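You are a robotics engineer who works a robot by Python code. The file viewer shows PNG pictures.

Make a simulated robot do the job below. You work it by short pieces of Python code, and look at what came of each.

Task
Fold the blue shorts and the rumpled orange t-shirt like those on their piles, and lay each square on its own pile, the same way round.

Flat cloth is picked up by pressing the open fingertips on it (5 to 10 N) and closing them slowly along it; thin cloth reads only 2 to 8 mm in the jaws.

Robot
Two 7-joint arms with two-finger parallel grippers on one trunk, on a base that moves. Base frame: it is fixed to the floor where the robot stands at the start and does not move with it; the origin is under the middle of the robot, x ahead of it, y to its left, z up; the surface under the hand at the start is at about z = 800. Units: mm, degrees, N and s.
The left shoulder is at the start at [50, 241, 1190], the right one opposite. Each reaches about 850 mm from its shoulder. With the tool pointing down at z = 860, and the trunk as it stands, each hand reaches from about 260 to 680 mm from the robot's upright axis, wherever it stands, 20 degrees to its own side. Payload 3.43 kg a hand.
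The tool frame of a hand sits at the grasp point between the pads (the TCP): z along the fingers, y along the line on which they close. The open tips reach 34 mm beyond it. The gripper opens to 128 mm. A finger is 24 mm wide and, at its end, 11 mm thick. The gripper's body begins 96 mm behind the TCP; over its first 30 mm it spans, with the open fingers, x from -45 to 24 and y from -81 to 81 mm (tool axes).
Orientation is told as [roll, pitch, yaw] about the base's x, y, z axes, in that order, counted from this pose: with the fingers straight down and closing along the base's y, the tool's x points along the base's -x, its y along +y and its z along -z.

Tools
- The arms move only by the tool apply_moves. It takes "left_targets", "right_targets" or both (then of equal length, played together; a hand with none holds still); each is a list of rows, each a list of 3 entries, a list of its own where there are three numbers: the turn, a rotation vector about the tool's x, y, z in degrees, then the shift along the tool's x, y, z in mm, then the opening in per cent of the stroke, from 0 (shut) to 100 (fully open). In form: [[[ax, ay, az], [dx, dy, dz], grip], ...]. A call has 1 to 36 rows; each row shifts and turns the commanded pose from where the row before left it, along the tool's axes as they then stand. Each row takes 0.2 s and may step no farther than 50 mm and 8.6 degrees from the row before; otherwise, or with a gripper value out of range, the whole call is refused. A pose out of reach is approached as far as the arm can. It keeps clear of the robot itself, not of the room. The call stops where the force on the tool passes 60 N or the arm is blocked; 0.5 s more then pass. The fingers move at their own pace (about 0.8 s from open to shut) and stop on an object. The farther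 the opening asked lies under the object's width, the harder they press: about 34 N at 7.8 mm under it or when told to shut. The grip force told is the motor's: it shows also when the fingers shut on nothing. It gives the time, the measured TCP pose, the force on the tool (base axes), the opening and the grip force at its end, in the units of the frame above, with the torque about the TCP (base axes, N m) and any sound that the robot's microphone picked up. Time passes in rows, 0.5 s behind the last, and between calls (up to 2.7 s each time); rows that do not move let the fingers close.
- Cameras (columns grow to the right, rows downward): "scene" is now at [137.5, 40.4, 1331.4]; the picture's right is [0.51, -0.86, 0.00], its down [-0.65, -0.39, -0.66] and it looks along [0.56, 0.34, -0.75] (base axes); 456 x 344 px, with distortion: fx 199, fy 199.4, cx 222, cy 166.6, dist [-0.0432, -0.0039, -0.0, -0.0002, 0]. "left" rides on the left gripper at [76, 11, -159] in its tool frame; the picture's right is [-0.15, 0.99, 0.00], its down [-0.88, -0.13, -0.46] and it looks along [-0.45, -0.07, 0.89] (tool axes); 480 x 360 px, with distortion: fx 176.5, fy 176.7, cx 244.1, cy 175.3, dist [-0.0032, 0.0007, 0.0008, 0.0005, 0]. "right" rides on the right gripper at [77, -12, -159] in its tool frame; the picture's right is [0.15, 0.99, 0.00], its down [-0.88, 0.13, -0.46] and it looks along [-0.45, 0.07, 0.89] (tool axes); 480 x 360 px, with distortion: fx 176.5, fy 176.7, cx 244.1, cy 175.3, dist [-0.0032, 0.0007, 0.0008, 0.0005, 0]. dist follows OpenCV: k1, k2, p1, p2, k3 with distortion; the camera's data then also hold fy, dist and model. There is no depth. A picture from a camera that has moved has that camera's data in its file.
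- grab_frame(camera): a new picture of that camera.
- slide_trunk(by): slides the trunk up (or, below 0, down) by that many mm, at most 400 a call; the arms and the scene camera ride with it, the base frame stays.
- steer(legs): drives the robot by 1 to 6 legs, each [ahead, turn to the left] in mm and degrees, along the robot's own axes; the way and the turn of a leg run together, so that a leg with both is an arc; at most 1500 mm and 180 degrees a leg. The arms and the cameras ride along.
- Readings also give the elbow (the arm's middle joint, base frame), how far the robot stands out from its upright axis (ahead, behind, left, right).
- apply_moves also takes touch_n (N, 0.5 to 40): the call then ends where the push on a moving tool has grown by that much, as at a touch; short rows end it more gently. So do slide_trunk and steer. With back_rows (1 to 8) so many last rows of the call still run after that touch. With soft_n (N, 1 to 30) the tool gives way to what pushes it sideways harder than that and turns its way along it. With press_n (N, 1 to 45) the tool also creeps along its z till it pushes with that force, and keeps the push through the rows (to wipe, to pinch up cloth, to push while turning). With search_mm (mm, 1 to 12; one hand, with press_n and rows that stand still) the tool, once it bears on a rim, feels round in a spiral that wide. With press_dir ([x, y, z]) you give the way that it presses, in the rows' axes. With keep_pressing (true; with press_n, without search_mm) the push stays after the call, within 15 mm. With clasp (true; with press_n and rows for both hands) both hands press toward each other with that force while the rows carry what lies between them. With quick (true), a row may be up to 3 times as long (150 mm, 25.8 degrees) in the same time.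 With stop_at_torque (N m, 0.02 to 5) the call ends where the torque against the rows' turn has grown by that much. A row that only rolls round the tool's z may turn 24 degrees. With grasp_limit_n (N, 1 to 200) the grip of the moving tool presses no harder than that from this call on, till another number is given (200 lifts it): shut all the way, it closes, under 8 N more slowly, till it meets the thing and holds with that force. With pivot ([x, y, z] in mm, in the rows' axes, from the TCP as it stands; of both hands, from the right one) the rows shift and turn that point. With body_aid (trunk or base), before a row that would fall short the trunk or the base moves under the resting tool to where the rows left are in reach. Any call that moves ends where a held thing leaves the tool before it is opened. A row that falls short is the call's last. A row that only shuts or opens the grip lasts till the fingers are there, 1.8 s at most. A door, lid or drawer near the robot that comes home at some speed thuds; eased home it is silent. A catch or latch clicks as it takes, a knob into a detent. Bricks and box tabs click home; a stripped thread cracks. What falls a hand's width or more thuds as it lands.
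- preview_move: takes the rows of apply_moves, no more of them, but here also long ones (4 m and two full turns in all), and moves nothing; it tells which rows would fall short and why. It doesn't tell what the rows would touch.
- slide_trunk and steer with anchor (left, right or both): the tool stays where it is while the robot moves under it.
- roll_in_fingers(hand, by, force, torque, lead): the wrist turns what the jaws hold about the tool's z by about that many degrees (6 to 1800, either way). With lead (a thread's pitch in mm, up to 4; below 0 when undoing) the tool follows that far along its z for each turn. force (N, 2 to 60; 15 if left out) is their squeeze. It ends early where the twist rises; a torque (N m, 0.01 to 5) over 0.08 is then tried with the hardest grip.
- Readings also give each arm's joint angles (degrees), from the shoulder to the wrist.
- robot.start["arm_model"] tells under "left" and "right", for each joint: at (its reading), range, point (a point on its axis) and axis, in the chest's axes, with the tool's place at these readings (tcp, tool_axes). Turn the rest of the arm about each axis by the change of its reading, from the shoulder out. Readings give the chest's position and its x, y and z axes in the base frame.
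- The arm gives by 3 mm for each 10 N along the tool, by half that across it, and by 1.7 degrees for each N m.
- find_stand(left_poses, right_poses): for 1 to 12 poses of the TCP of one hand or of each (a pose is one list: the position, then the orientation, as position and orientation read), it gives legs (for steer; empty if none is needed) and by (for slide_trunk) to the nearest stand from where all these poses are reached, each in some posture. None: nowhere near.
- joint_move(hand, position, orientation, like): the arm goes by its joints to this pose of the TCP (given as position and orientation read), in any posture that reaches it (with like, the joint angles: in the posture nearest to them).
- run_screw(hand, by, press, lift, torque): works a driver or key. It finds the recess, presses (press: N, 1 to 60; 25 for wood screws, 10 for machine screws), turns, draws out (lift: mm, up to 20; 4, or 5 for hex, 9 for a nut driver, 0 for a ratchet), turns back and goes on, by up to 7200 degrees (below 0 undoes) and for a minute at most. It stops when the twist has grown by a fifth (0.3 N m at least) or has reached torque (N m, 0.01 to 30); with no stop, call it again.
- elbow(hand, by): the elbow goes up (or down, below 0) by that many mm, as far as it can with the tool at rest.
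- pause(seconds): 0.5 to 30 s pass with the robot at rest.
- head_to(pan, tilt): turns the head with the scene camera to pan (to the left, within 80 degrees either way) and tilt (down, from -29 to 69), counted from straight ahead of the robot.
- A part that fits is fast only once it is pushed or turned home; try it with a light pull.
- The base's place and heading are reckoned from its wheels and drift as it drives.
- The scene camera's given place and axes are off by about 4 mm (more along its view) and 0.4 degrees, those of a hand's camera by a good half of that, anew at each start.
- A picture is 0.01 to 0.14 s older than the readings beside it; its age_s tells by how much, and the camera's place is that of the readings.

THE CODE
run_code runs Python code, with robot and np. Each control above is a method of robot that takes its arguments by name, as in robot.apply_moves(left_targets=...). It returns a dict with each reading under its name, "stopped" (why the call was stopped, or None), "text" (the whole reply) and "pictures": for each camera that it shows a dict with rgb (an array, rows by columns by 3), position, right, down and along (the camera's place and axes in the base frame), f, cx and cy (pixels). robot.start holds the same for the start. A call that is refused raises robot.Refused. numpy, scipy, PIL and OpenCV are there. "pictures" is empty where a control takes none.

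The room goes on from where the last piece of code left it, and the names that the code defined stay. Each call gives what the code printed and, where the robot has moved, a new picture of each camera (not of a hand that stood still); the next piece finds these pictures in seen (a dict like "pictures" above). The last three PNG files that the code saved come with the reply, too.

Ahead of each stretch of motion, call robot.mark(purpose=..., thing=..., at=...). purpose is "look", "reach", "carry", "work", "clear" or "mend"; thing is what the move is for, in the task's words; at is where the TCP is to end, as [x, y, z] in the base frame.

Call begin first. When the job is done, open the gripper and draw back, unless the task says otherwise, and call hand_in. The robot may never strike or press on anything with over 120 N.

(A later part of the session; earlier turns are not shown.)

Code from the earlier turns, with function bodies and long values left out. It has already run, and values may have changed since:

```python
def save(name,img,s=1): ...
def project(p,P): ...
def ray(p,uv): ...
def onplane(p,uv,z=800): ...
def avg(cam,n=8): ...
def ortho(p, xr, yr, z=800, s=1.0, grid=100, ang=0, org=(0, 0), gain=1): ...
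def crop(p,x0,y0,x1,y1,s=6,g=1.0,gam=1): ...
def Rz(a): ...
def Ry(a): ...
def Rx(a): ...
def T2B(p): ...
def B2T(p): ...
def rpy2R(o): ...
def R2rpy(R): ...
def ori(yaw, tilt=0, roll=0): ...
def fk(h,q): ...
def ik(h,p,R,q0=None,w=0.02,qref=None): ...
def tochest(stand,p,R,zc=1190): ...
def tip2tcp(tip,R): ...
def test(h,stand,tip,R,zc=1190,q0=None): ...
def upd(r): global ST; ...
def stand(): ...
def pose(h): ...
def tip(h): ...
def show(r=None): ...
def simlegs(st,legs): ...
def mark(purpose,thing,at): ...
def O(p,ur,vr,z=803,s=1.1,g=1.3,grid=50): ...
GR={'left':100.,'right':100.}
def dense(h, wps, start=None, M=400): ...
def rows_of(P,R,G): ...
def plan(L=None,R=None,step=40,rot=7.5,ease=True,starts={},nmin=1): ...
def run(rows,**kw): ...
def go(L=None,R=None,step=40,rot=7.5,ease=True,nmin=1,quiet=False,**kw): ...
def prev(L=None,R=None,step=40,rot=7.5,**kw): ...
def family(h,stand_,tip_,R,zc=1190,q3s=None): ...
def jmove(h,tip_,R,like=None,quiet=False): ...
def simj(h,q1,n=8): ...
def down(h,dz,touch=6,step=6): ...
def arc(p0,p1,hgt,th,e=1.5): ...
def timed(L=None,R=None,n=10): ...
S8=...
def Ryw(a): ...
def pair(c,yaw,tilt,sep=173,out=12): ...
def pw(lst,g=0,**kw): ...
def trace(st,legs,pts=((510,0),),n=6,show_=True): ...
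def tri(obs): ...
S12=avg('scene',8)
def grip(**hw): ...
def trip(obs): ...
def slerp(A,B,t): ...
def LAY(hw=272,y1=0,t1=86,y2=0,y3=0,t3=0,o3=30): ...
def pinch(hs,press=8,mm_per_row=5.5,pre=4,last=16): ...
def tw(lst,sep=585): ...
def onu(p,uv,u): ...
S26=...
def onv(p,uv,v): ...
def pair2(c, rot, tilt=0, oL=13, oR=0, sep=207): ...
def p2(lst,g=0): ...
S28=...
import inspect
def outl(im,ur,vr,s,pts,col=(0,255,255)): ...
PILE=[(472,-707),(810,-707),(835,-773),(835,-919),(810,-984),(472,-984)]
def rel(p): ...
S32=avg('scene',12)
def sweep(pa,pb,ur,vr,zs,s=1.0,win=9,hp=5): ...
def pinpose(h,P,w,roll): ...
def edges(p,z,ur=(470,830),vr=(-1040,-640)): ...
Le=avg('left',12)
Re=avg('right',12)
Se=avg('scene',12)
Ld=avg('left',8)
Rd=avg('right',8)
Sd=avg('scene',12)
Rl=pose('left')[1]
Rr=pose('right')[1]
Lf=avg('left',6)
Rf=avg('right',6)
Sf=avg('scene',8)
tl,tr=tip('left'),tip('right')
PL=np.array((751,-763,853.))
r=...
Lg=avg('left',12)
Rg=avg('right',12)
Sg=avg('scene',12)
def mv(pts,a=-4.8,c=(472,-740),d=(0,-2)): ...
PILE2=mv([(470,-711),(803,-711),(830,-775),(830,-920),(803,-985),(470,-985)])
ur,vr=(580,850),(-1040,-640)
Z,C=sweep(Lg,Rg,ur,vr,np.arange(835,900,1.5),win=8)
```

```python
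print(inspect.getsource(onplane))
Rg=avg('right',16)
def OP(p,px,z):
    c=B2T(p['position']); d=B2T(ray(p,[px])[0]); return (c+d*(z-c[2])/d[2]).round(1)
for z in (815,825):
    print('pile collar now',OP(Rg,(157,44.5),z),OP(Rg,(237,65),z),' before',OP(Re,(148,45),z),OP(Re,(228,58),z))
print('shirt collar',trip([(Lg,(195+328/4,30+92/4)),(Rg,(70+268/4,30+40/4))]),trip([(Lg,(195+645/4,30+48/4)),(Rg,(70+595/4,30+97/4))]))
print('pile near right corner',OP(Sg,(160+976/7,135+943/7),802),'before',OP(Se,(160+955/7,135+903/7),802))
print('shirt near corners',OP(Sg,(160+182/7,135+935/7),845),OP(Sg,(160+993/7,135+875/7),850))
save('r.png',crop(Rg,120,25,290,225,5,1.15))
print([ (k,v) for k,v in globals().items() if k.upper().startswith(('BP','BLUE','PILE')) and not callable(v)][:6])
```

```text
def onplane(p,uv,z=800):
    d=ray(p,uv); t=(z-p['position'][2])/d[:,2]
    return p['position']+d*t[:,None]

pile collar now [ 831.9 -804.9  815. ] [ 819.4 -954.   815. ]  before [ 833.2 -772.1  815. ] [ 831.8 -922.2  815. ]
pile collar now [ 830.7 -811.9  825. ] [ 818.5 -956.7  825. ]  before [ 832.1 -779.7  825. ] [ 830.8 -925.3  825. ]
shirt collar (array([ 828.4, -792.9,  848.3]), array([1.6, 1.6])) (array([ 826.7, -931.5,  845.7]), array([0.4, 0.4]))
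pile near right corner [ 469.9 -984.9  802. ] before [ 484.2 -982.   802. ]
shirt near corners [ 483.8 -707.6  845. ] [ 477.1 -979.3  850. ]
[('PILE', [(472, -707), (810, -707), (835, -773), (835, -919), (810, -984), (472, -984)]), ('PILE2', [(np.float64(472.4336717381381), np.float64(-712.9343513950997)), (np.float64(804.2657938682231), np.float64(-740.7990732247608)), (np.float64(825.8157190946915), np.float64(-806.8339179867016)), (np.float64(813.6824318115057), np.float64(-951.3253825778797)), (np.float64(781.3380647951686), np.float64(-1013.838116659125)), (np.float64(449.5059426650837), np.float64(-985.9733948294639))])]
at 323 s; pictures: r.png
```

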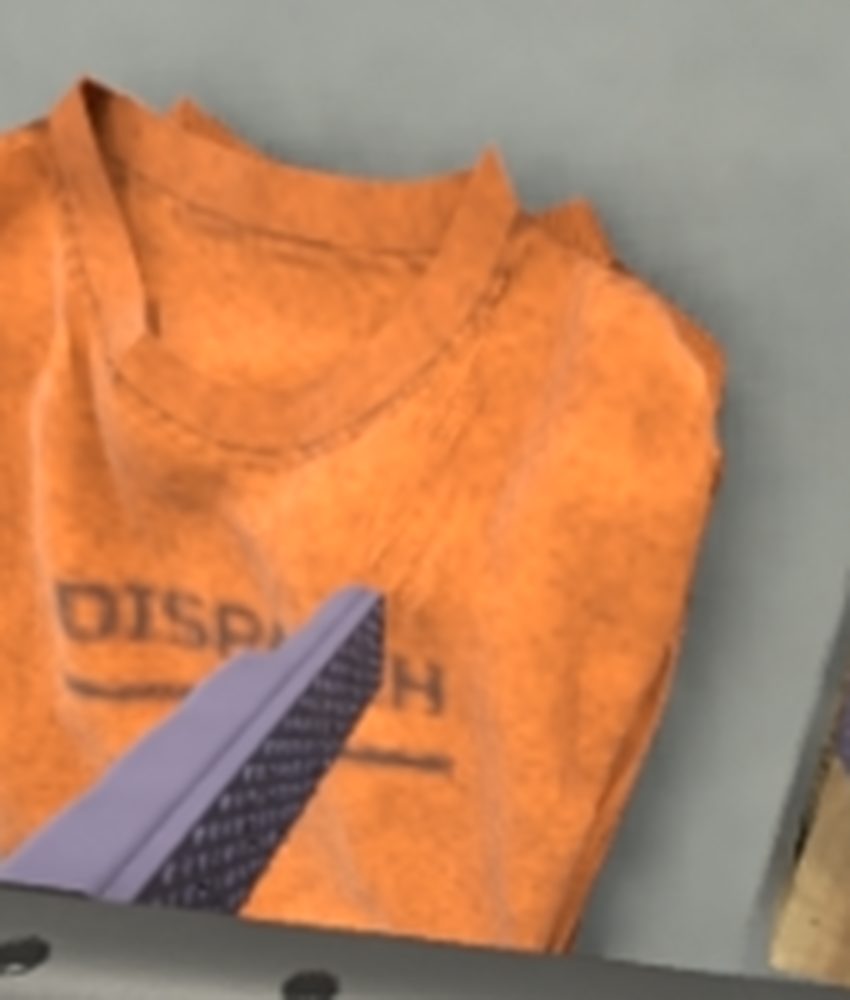

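```python
names=[k for k,v in globals().items() if isinstance(v,dict) and 'rgb' in v and k[0]=='S']
for k in names:
    p=globals()[k]; c=B2T(p['position']); a=B2T(p['along'])
    uv=project(p,T2B([640,-846,830])[None])[0]
    print(k,c.round(),a.round(2),np.round(uv))
```

```text
S0 [ 143.  -13. 1331.] [ 0.65  0.11 -0.75] [483. 185.]
S1 [ 334.  176. 1331.] [ 0.52  0.4  -0.75] [nan nan]
S2 [ 334.  176. 1331.] [ 0.52  0.4  -0.75] [nan nan]
S3 [ 334.  175. 1331.] [ 0.52  0.4  -0.75] [nan nan]
S4 [ 333.  175. 1331.] [ 0.52  0.4  -0.75] [nan nan]
S5 [ 345.  128. 1330.] [ 0.62  0.2  -0.75] [nan nan]
S6 [ 345.  128. 1330.] [ 0.62  0.2  -0.75] [nan nan]
S7 [ 345.  128. 1329.] [ 0.62  0.2  -0.75] [nan nan]
S8 [ 341.   88. 1322.] [ 0.56 -0.13 -0.82] [447. 133.]
S9 [ 341.   88. 1321.] [ 0.56 -0.13 -0.82] [447. 133.]
S10 [ 342.   88. 1322.] [ 0.56 -0.13 -0.82] [447. 133.]
S11 [ 160.  646. 1322.] [ 0.57 -0.   -0.82] [nan nan]
S12 [ 160.  646. 1322.] [ 0.57 -0.   -0.82] [nan nan]
S13 [ 345. -174. 1319.] [ 0.57 -0.01 -0.82] [437. 176.]
S15 [ 366. -174. 1391.] [ 0.99 -0.02 -0.14] [nan nan]
S16 [ 365. -174. 1359.] [ 0.89 -0.02 -0.45] [457. 287.]
S17 [ 365. -174. 1360.] [ 0.89 -0.02 -0.45] [457. 287.]
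S18 [ 365. -174. 1360.] [ 0.89 -0.02 -0.45] [457. 287.]
S19 [ 365. -174. 1359.] [ 0.89 -0.02 -0.45] [457. 287.]
S20 [ 344. -174. 1317.] [ 0.56 -0.01 -0.83] [437. 172.]
S21 [ 344. -174. 1318.] [ 0.56 -0.01 -0.83] [436. 172.]
S22 [ 344. -174. 1317.] [ 0.56 -0.01 -0.83] [437. 172.]
S23 [ 344. -174. 1317.] [ 0.56 -0.01 -0.83] [437. 172.]
S24 [ 344. -174. 1317.] [ 0.56 -0.01 -0.83] [437. 172.]
S25 [ 343. -174. 1320.] [ 0.56 -0.01 -0.83] [436. 172.]
S26 [ 340. -210. 1328.] [ 0.56 -0.31 -0.76] [329. 136.]
S27 [ 354. -174. 1331.] [ 0.71 -0.01 -0.71] [439. 214.]
S28 [ 153. -762. 1331.] [ 0.71 -0.06 -0.71] [234. 169.]
S29 [ 153. -762. 1331.] [ 0.71 -0.06 -0.71] [234. 169.]
S30 [ 153. -762. 1331.] [ 0.71 -0.06 -0.71] [234. 169.]
S31 [ 153. -762. 1331.] [ 0.71 -0.06 -0.71] [234. 169.]
S [ 153. -762. 1331.] [ 0.71 -0.06 -0.71] [234. 169.]
S32 [ 322. -777. 1331.] [ 0.71 -0.06 -0.71] [236. 210.]
Sb [ 322. -777. 1331.] [ 0.71 -0.06 -0.71] [236. 210.]
Sc [ 322. -777. 1331.] [ 0.71 -0.06 -0.71] [236. 210.]
Sd [ 322. -777. 1331.] [ 0.71 -0.06 -0.71] [236. 210.]
Se [ 322. -777. 1331.] [ 0.71 -0.06 -0.71] [236. 210.]
Sf [ 322. -777. 1331.] [ 0.71 -0.06 -0.71] [236. 210.]
Sg [ 322. -777. 1331.] [ 0.71 -0.06 -0.71] [236. 210.]
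at 323 s; pictures: none, as the robot has not moved
```

```python
ur,vr=(330,1060),(-1120,-620)
save('o.png',np.hstack([O(p,ur,vr,z=802,s=.95,g=1.1) for p in (S8,S26,S28,Sg)]))
```

```text
at 323 s; pictures: o.png
```

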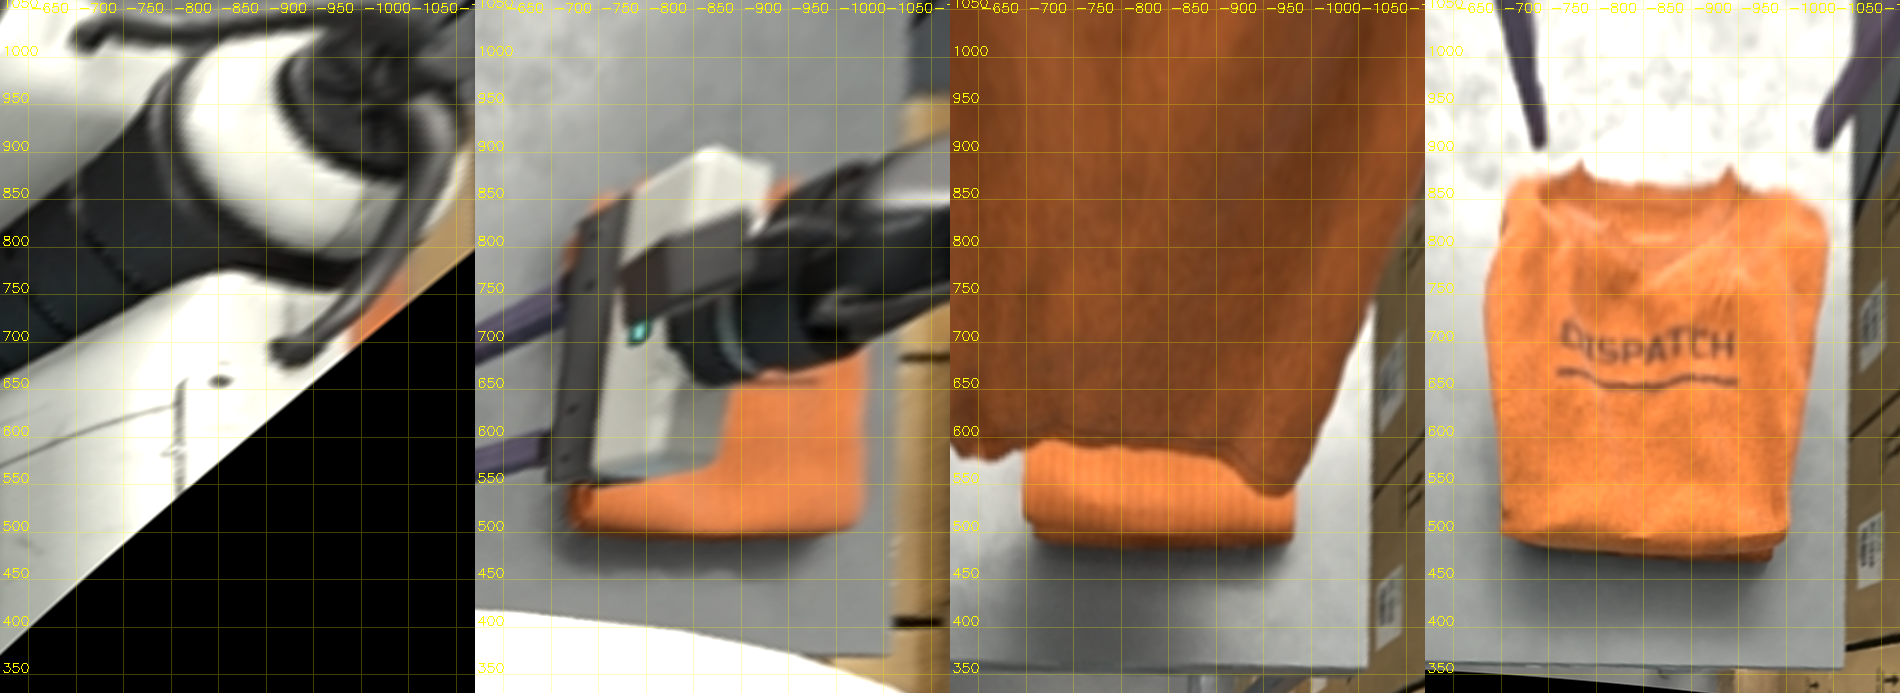

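```python
LW=[((500,-590,1010),ori(179.9,0,12),128)]; RW=[((490,-1050,1010),ori(-179.9,0,-12),128)]
r=prev(L=LW,R=RW)
if 'every row' in r['text']:
    mark('clear','orange t-shirt',(500,-583,1043))
    r=go(L=LW,R=RW)
    Lh=avg('left',8); Rh=avg('right',8); Sh=avg('scene',8)
    ur,vr=(420,900),(-1080,-600)
    save('o.png',np.hstack([outl(O(p,ur,vr,z=850,s=1.3,g=1.1),ur,vr,1.3,PILE2) for p in (Sh,Lh,Rh)]))
    save('s.png',crop(Sh,160,135,315,285,6,1.0))
    for k in ('S11','S12'):
        p=globals()[k]; im=p['rgb'].astype(int); m=(im[...,2]>im[...,0]+25)
        print(k,m.sum())
    save('old.png',O(S12,(330,1000),(300,1100),z=830,s=.9,g=1.2))
```

```text
8 rows: every row is in reach
t 325.5 stand [ 168.7 -764.3   -4.9] chest z 1189.7 out [440.0, 280.0, 580.0, 600.0]
left tip [ 499.6 -589.7 1010.7] z [-0.   -0.21 -0.98] y [ 0.   -0.98  0.21] F [-0.4, 0.3, -1.0] w 128.0 gf 0.0 q [ 82.  66. -61. 134. -73.  96.  75.] el [ 404. -265. 1180.]
right tip [  490.  -1049.9  1010.6] z [ 0.    0.21 -0.98] y [ 0.   -0.98 -0.21] F [0.6, 0.5, -0.4] w 128.0 gf 0.1 q [ 88.  73. -70. 125. -72.  96.  50.] el [  283. -1308.  1193.]
  > left joints allow a turn about the tool's z of: [250.0, -100.0]
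  > right joints allow a turn about the tool's z of: [120.0, -220.0]
S11 3936
S12 7122
at 325 s; pictures: scene, right, left, o.png, s.png, old.png
```

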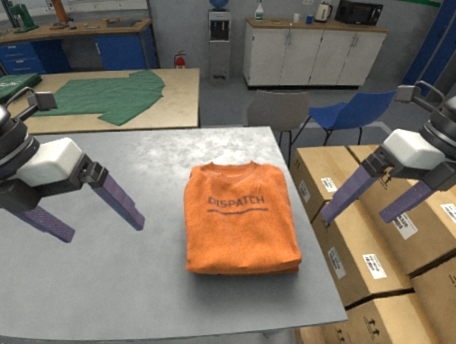

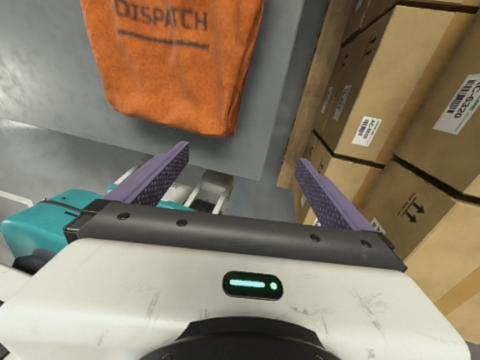

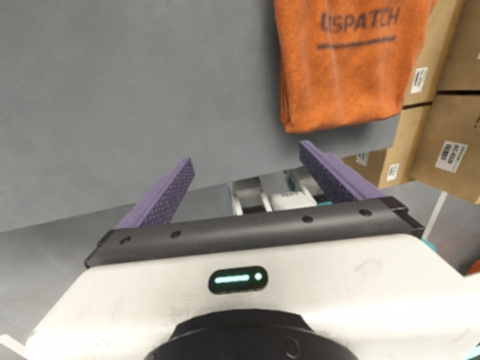

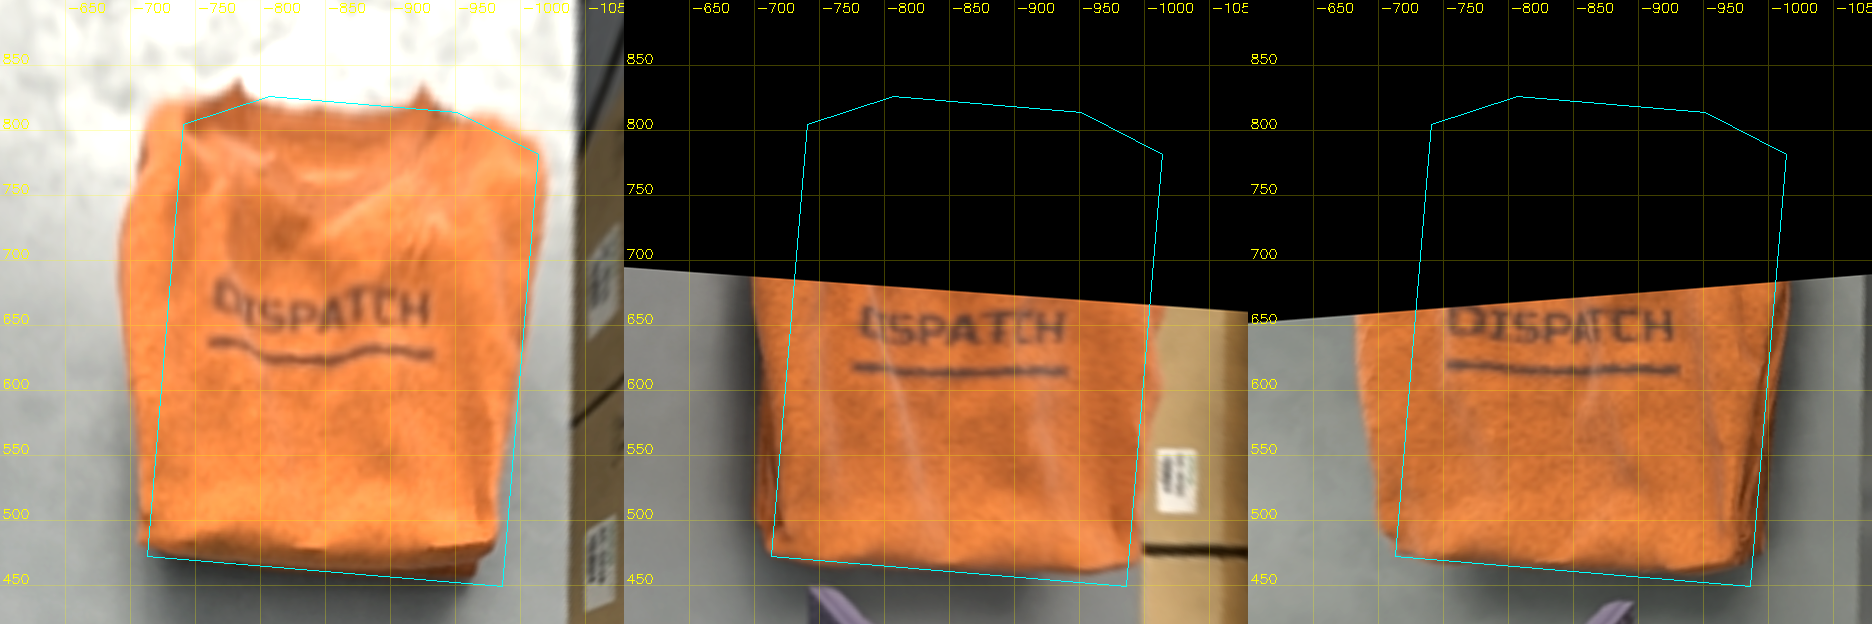

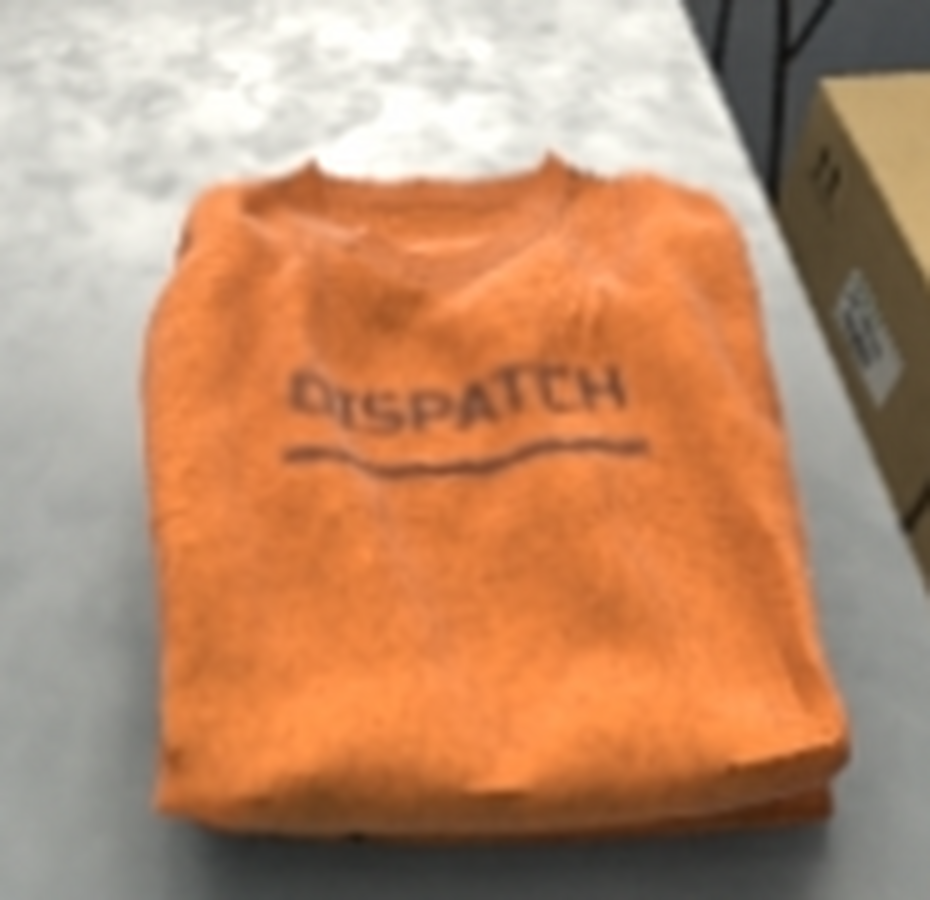

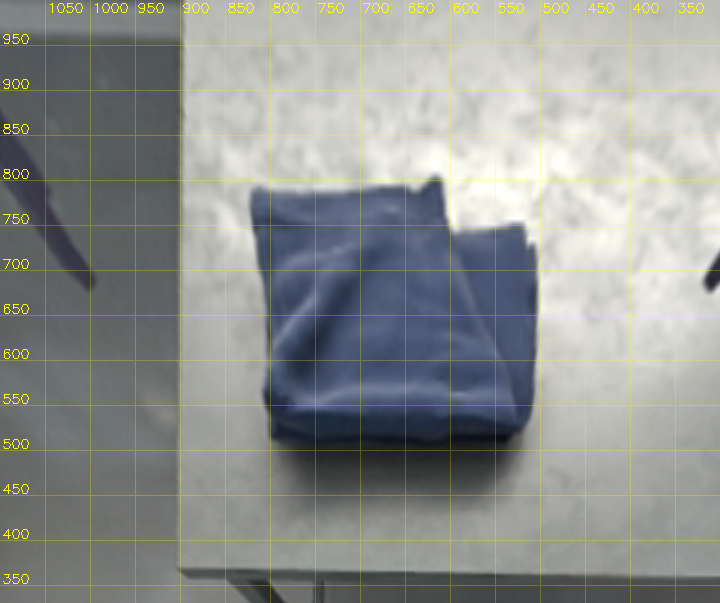

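```python
ks=[]
for k,p in list(globals().items()):
    if isinstance(p,dict) and 'rgb' in p and 'position' in p and k[1:].isdigit() and int(k[1:])>=24:
        uv=project(p,T2B([650,660,840])[None])[0]
        if np.all(np.isfinite(uv)) and 0<uv[0]<p['rgb'].shape[1] and 0<uv[1]<p['rgb'].shape[0]: ks.append(k); print(k,uv.round())
if ks: save('o.png',np.hstack([O(globals()[k],(400,900),(420,920),z=835,s=.75,g=1.2) for k in ['S12']+ks[-4:]]))
c=B2T(Sh['position']); d=np.array([650,660,840])-c; print('bearing',np.degrees(np.arctan2(d[1],d[0]))+4.9,'down',np.degrees(np.arctan2(-d[2],np.hypot(*d[:2]))))
```

```text
bearing 82.05912660745189 down 18.618966835604304
at 325 s; pictures: none, as the robot has not moved
```

```python
ks=[]
for k,p in list(globals().items()):
    if isinstance(p,dict) and 'rgb' in p and 'position' in p and k[1:].isdigit() and int(k[1:])>=13:
        uv=project(p,T2B([650,580,840])[None])[0]
        if np.all(np.isfinite(uv)) and 0<uv[0]<p['rgb'].shape[1] and 0<uv[1]<p['rgb'].shape[0]: ks.append(k); print(k,uv.round())
if ks: save('o.png',np.hstack([O(globals()[k],(400,900),(420,920),z=835,s=.75,g=1.2) for k in ['S12']+ks[-4:]]))
```

```text
L13 [382. 236.]
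L21 [235. 323.]
L22 [262. 248.]
L25 [225. 339.]
at 325 s; pictures: o.png
```

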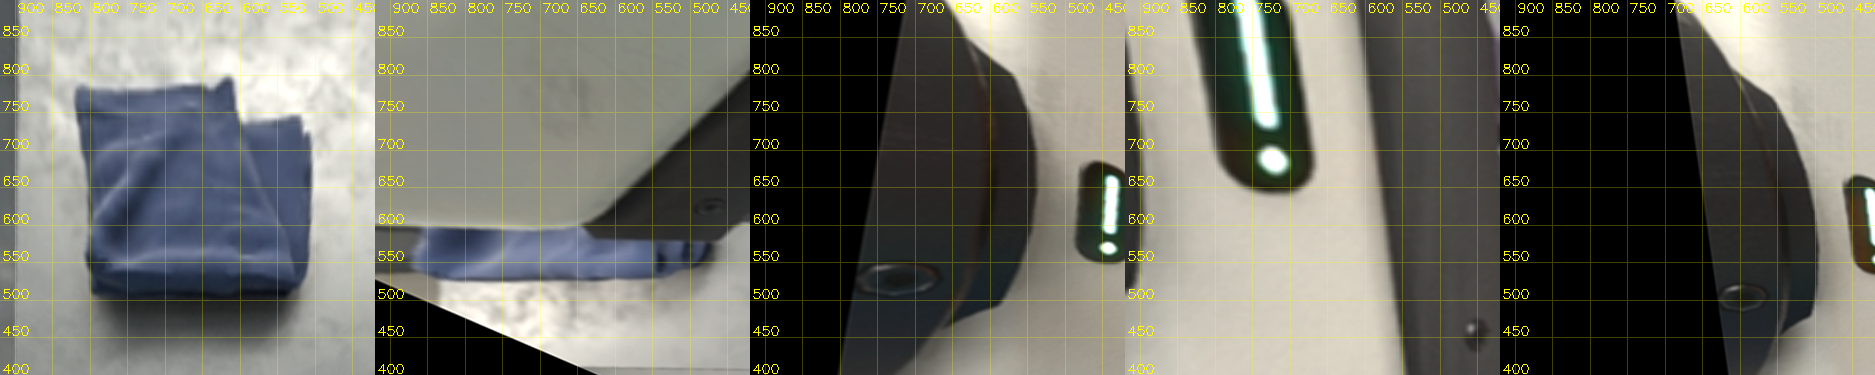

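```python
mark('look','blue shorts on their pile',pose('left')[0])
r=upd(robot.head_to(pan=62,tilt=25))
Si=avg('scene',12); uv=project(Si,T2B([650,660,840])[None])[0].round().astype(int); print(uv)
save('s.png',crop(Si,max(uv[0]-60,0),max(uv[1]-45,0),uv[0]+60,uv[1]+45,8,1.1))
```

```text
[163 155]
at 327 s; pictures: scene, s.png
```

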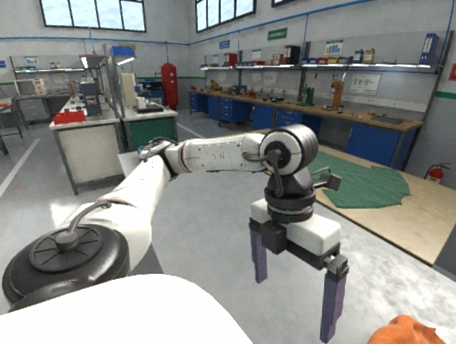

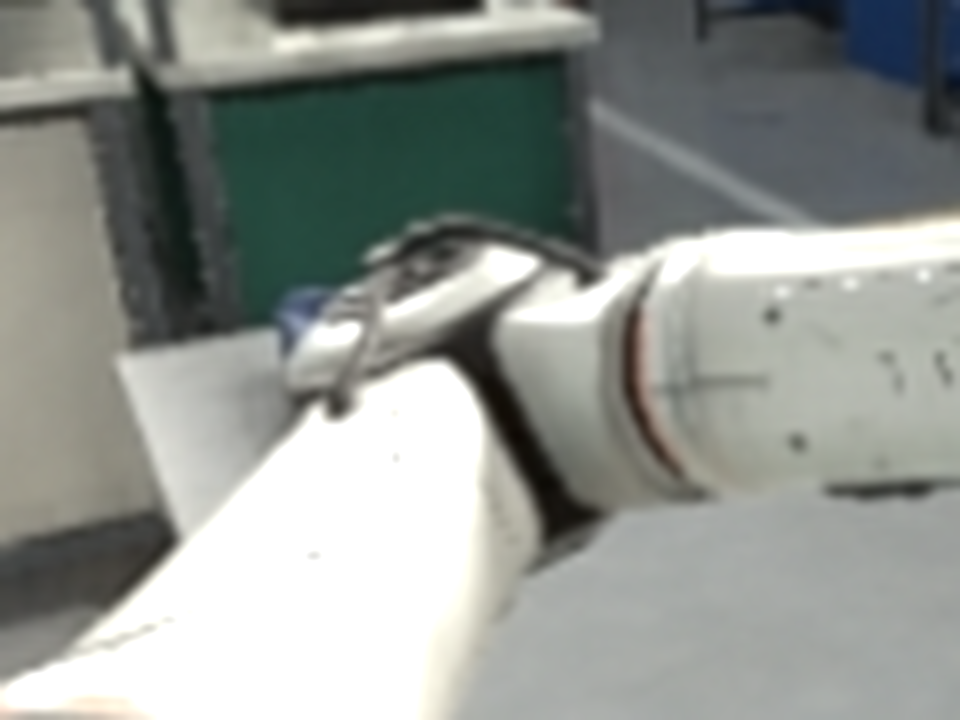

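```python
r=upd(robot.elbow(hand='left',by=-120)); show(r)
Si=avg('scene',12); uv=project(Si,T2B([650,660,840])[None])[0].round().astype(int); print(uv)
save('s.png',crop(Si,max(uv[0]-60,0),max(uv[1]-45,0),uv[0]+60,uv[1]+45,8,1.1))
save('o.png',np.hstack([O(p,(330,900),(380,1000),z=835,s=.9,g=1.2) for p in (S12,Si)]))
```

```text
t 328.4 stand [ 168.7 -764.3   -4.9] chest z 1190.3 out [450.0, 280.0, 550.0, 600.0]
left tip [ 499.9 -589.9 1010.4] z [-0.   -0.21 -0.98] y [ 0.   -0.98  0.21] F [-0.8, 0.4, 0.0] w 128.0 gf 0.0 q [ 56.  53. -29. 134. -80. 115.  80.] el [ 431. -303. 1094.]
right tip [  490.4 -1049.9  1010.3] z [-0.    0.21 -0.98] y [ 0.   -0.98 -0.21] F [0.0, 0.6, -0.8] w 128.0 gf 0.0 q [ 88.  73. -70. 125. -72.  96.  50.] el [  284. -1308.  1193.]
  > left hand out of reach, approached as far as the arm can: row 1
[163 155]
at 328 s; pictures: scene, s.png, o.png
```

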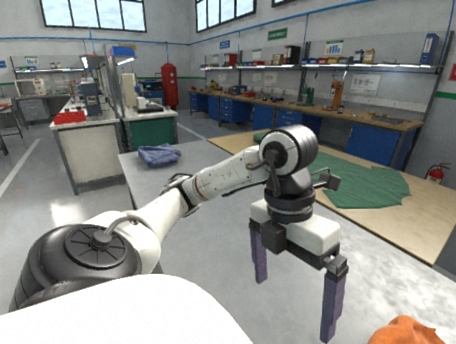

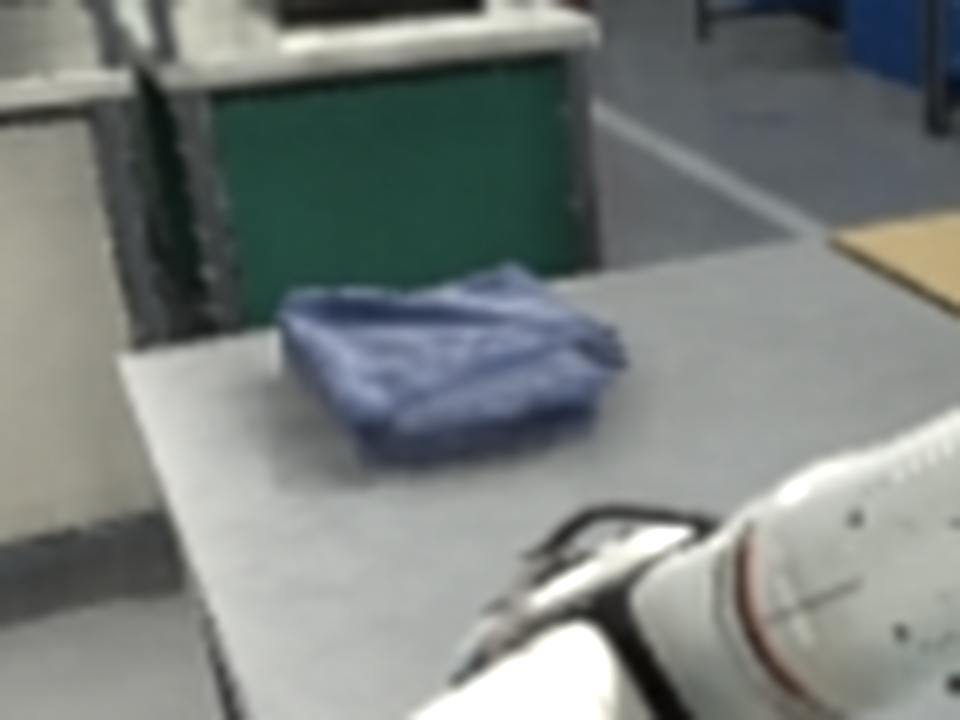

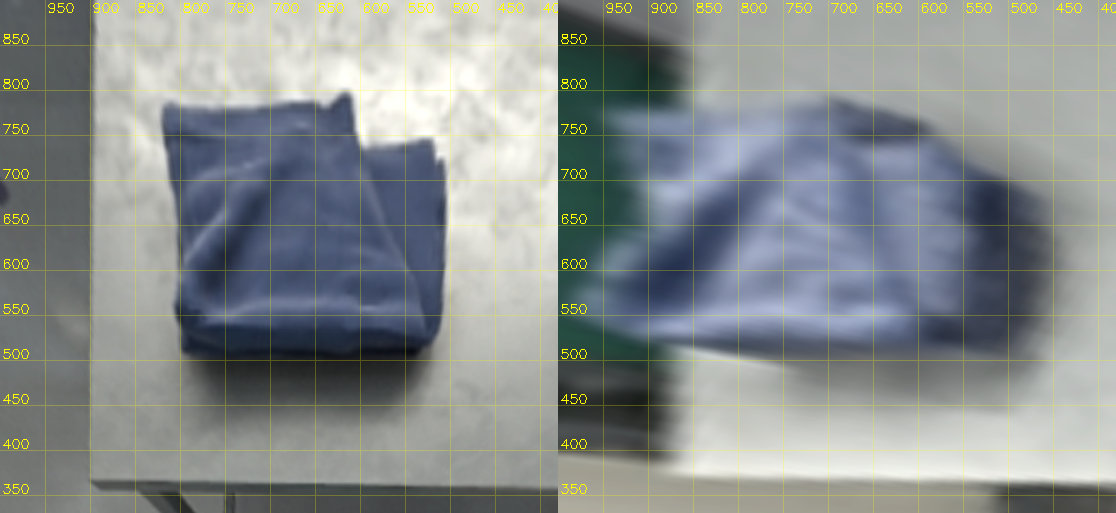

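Request:
hand_in()

```text
Handed in.
```

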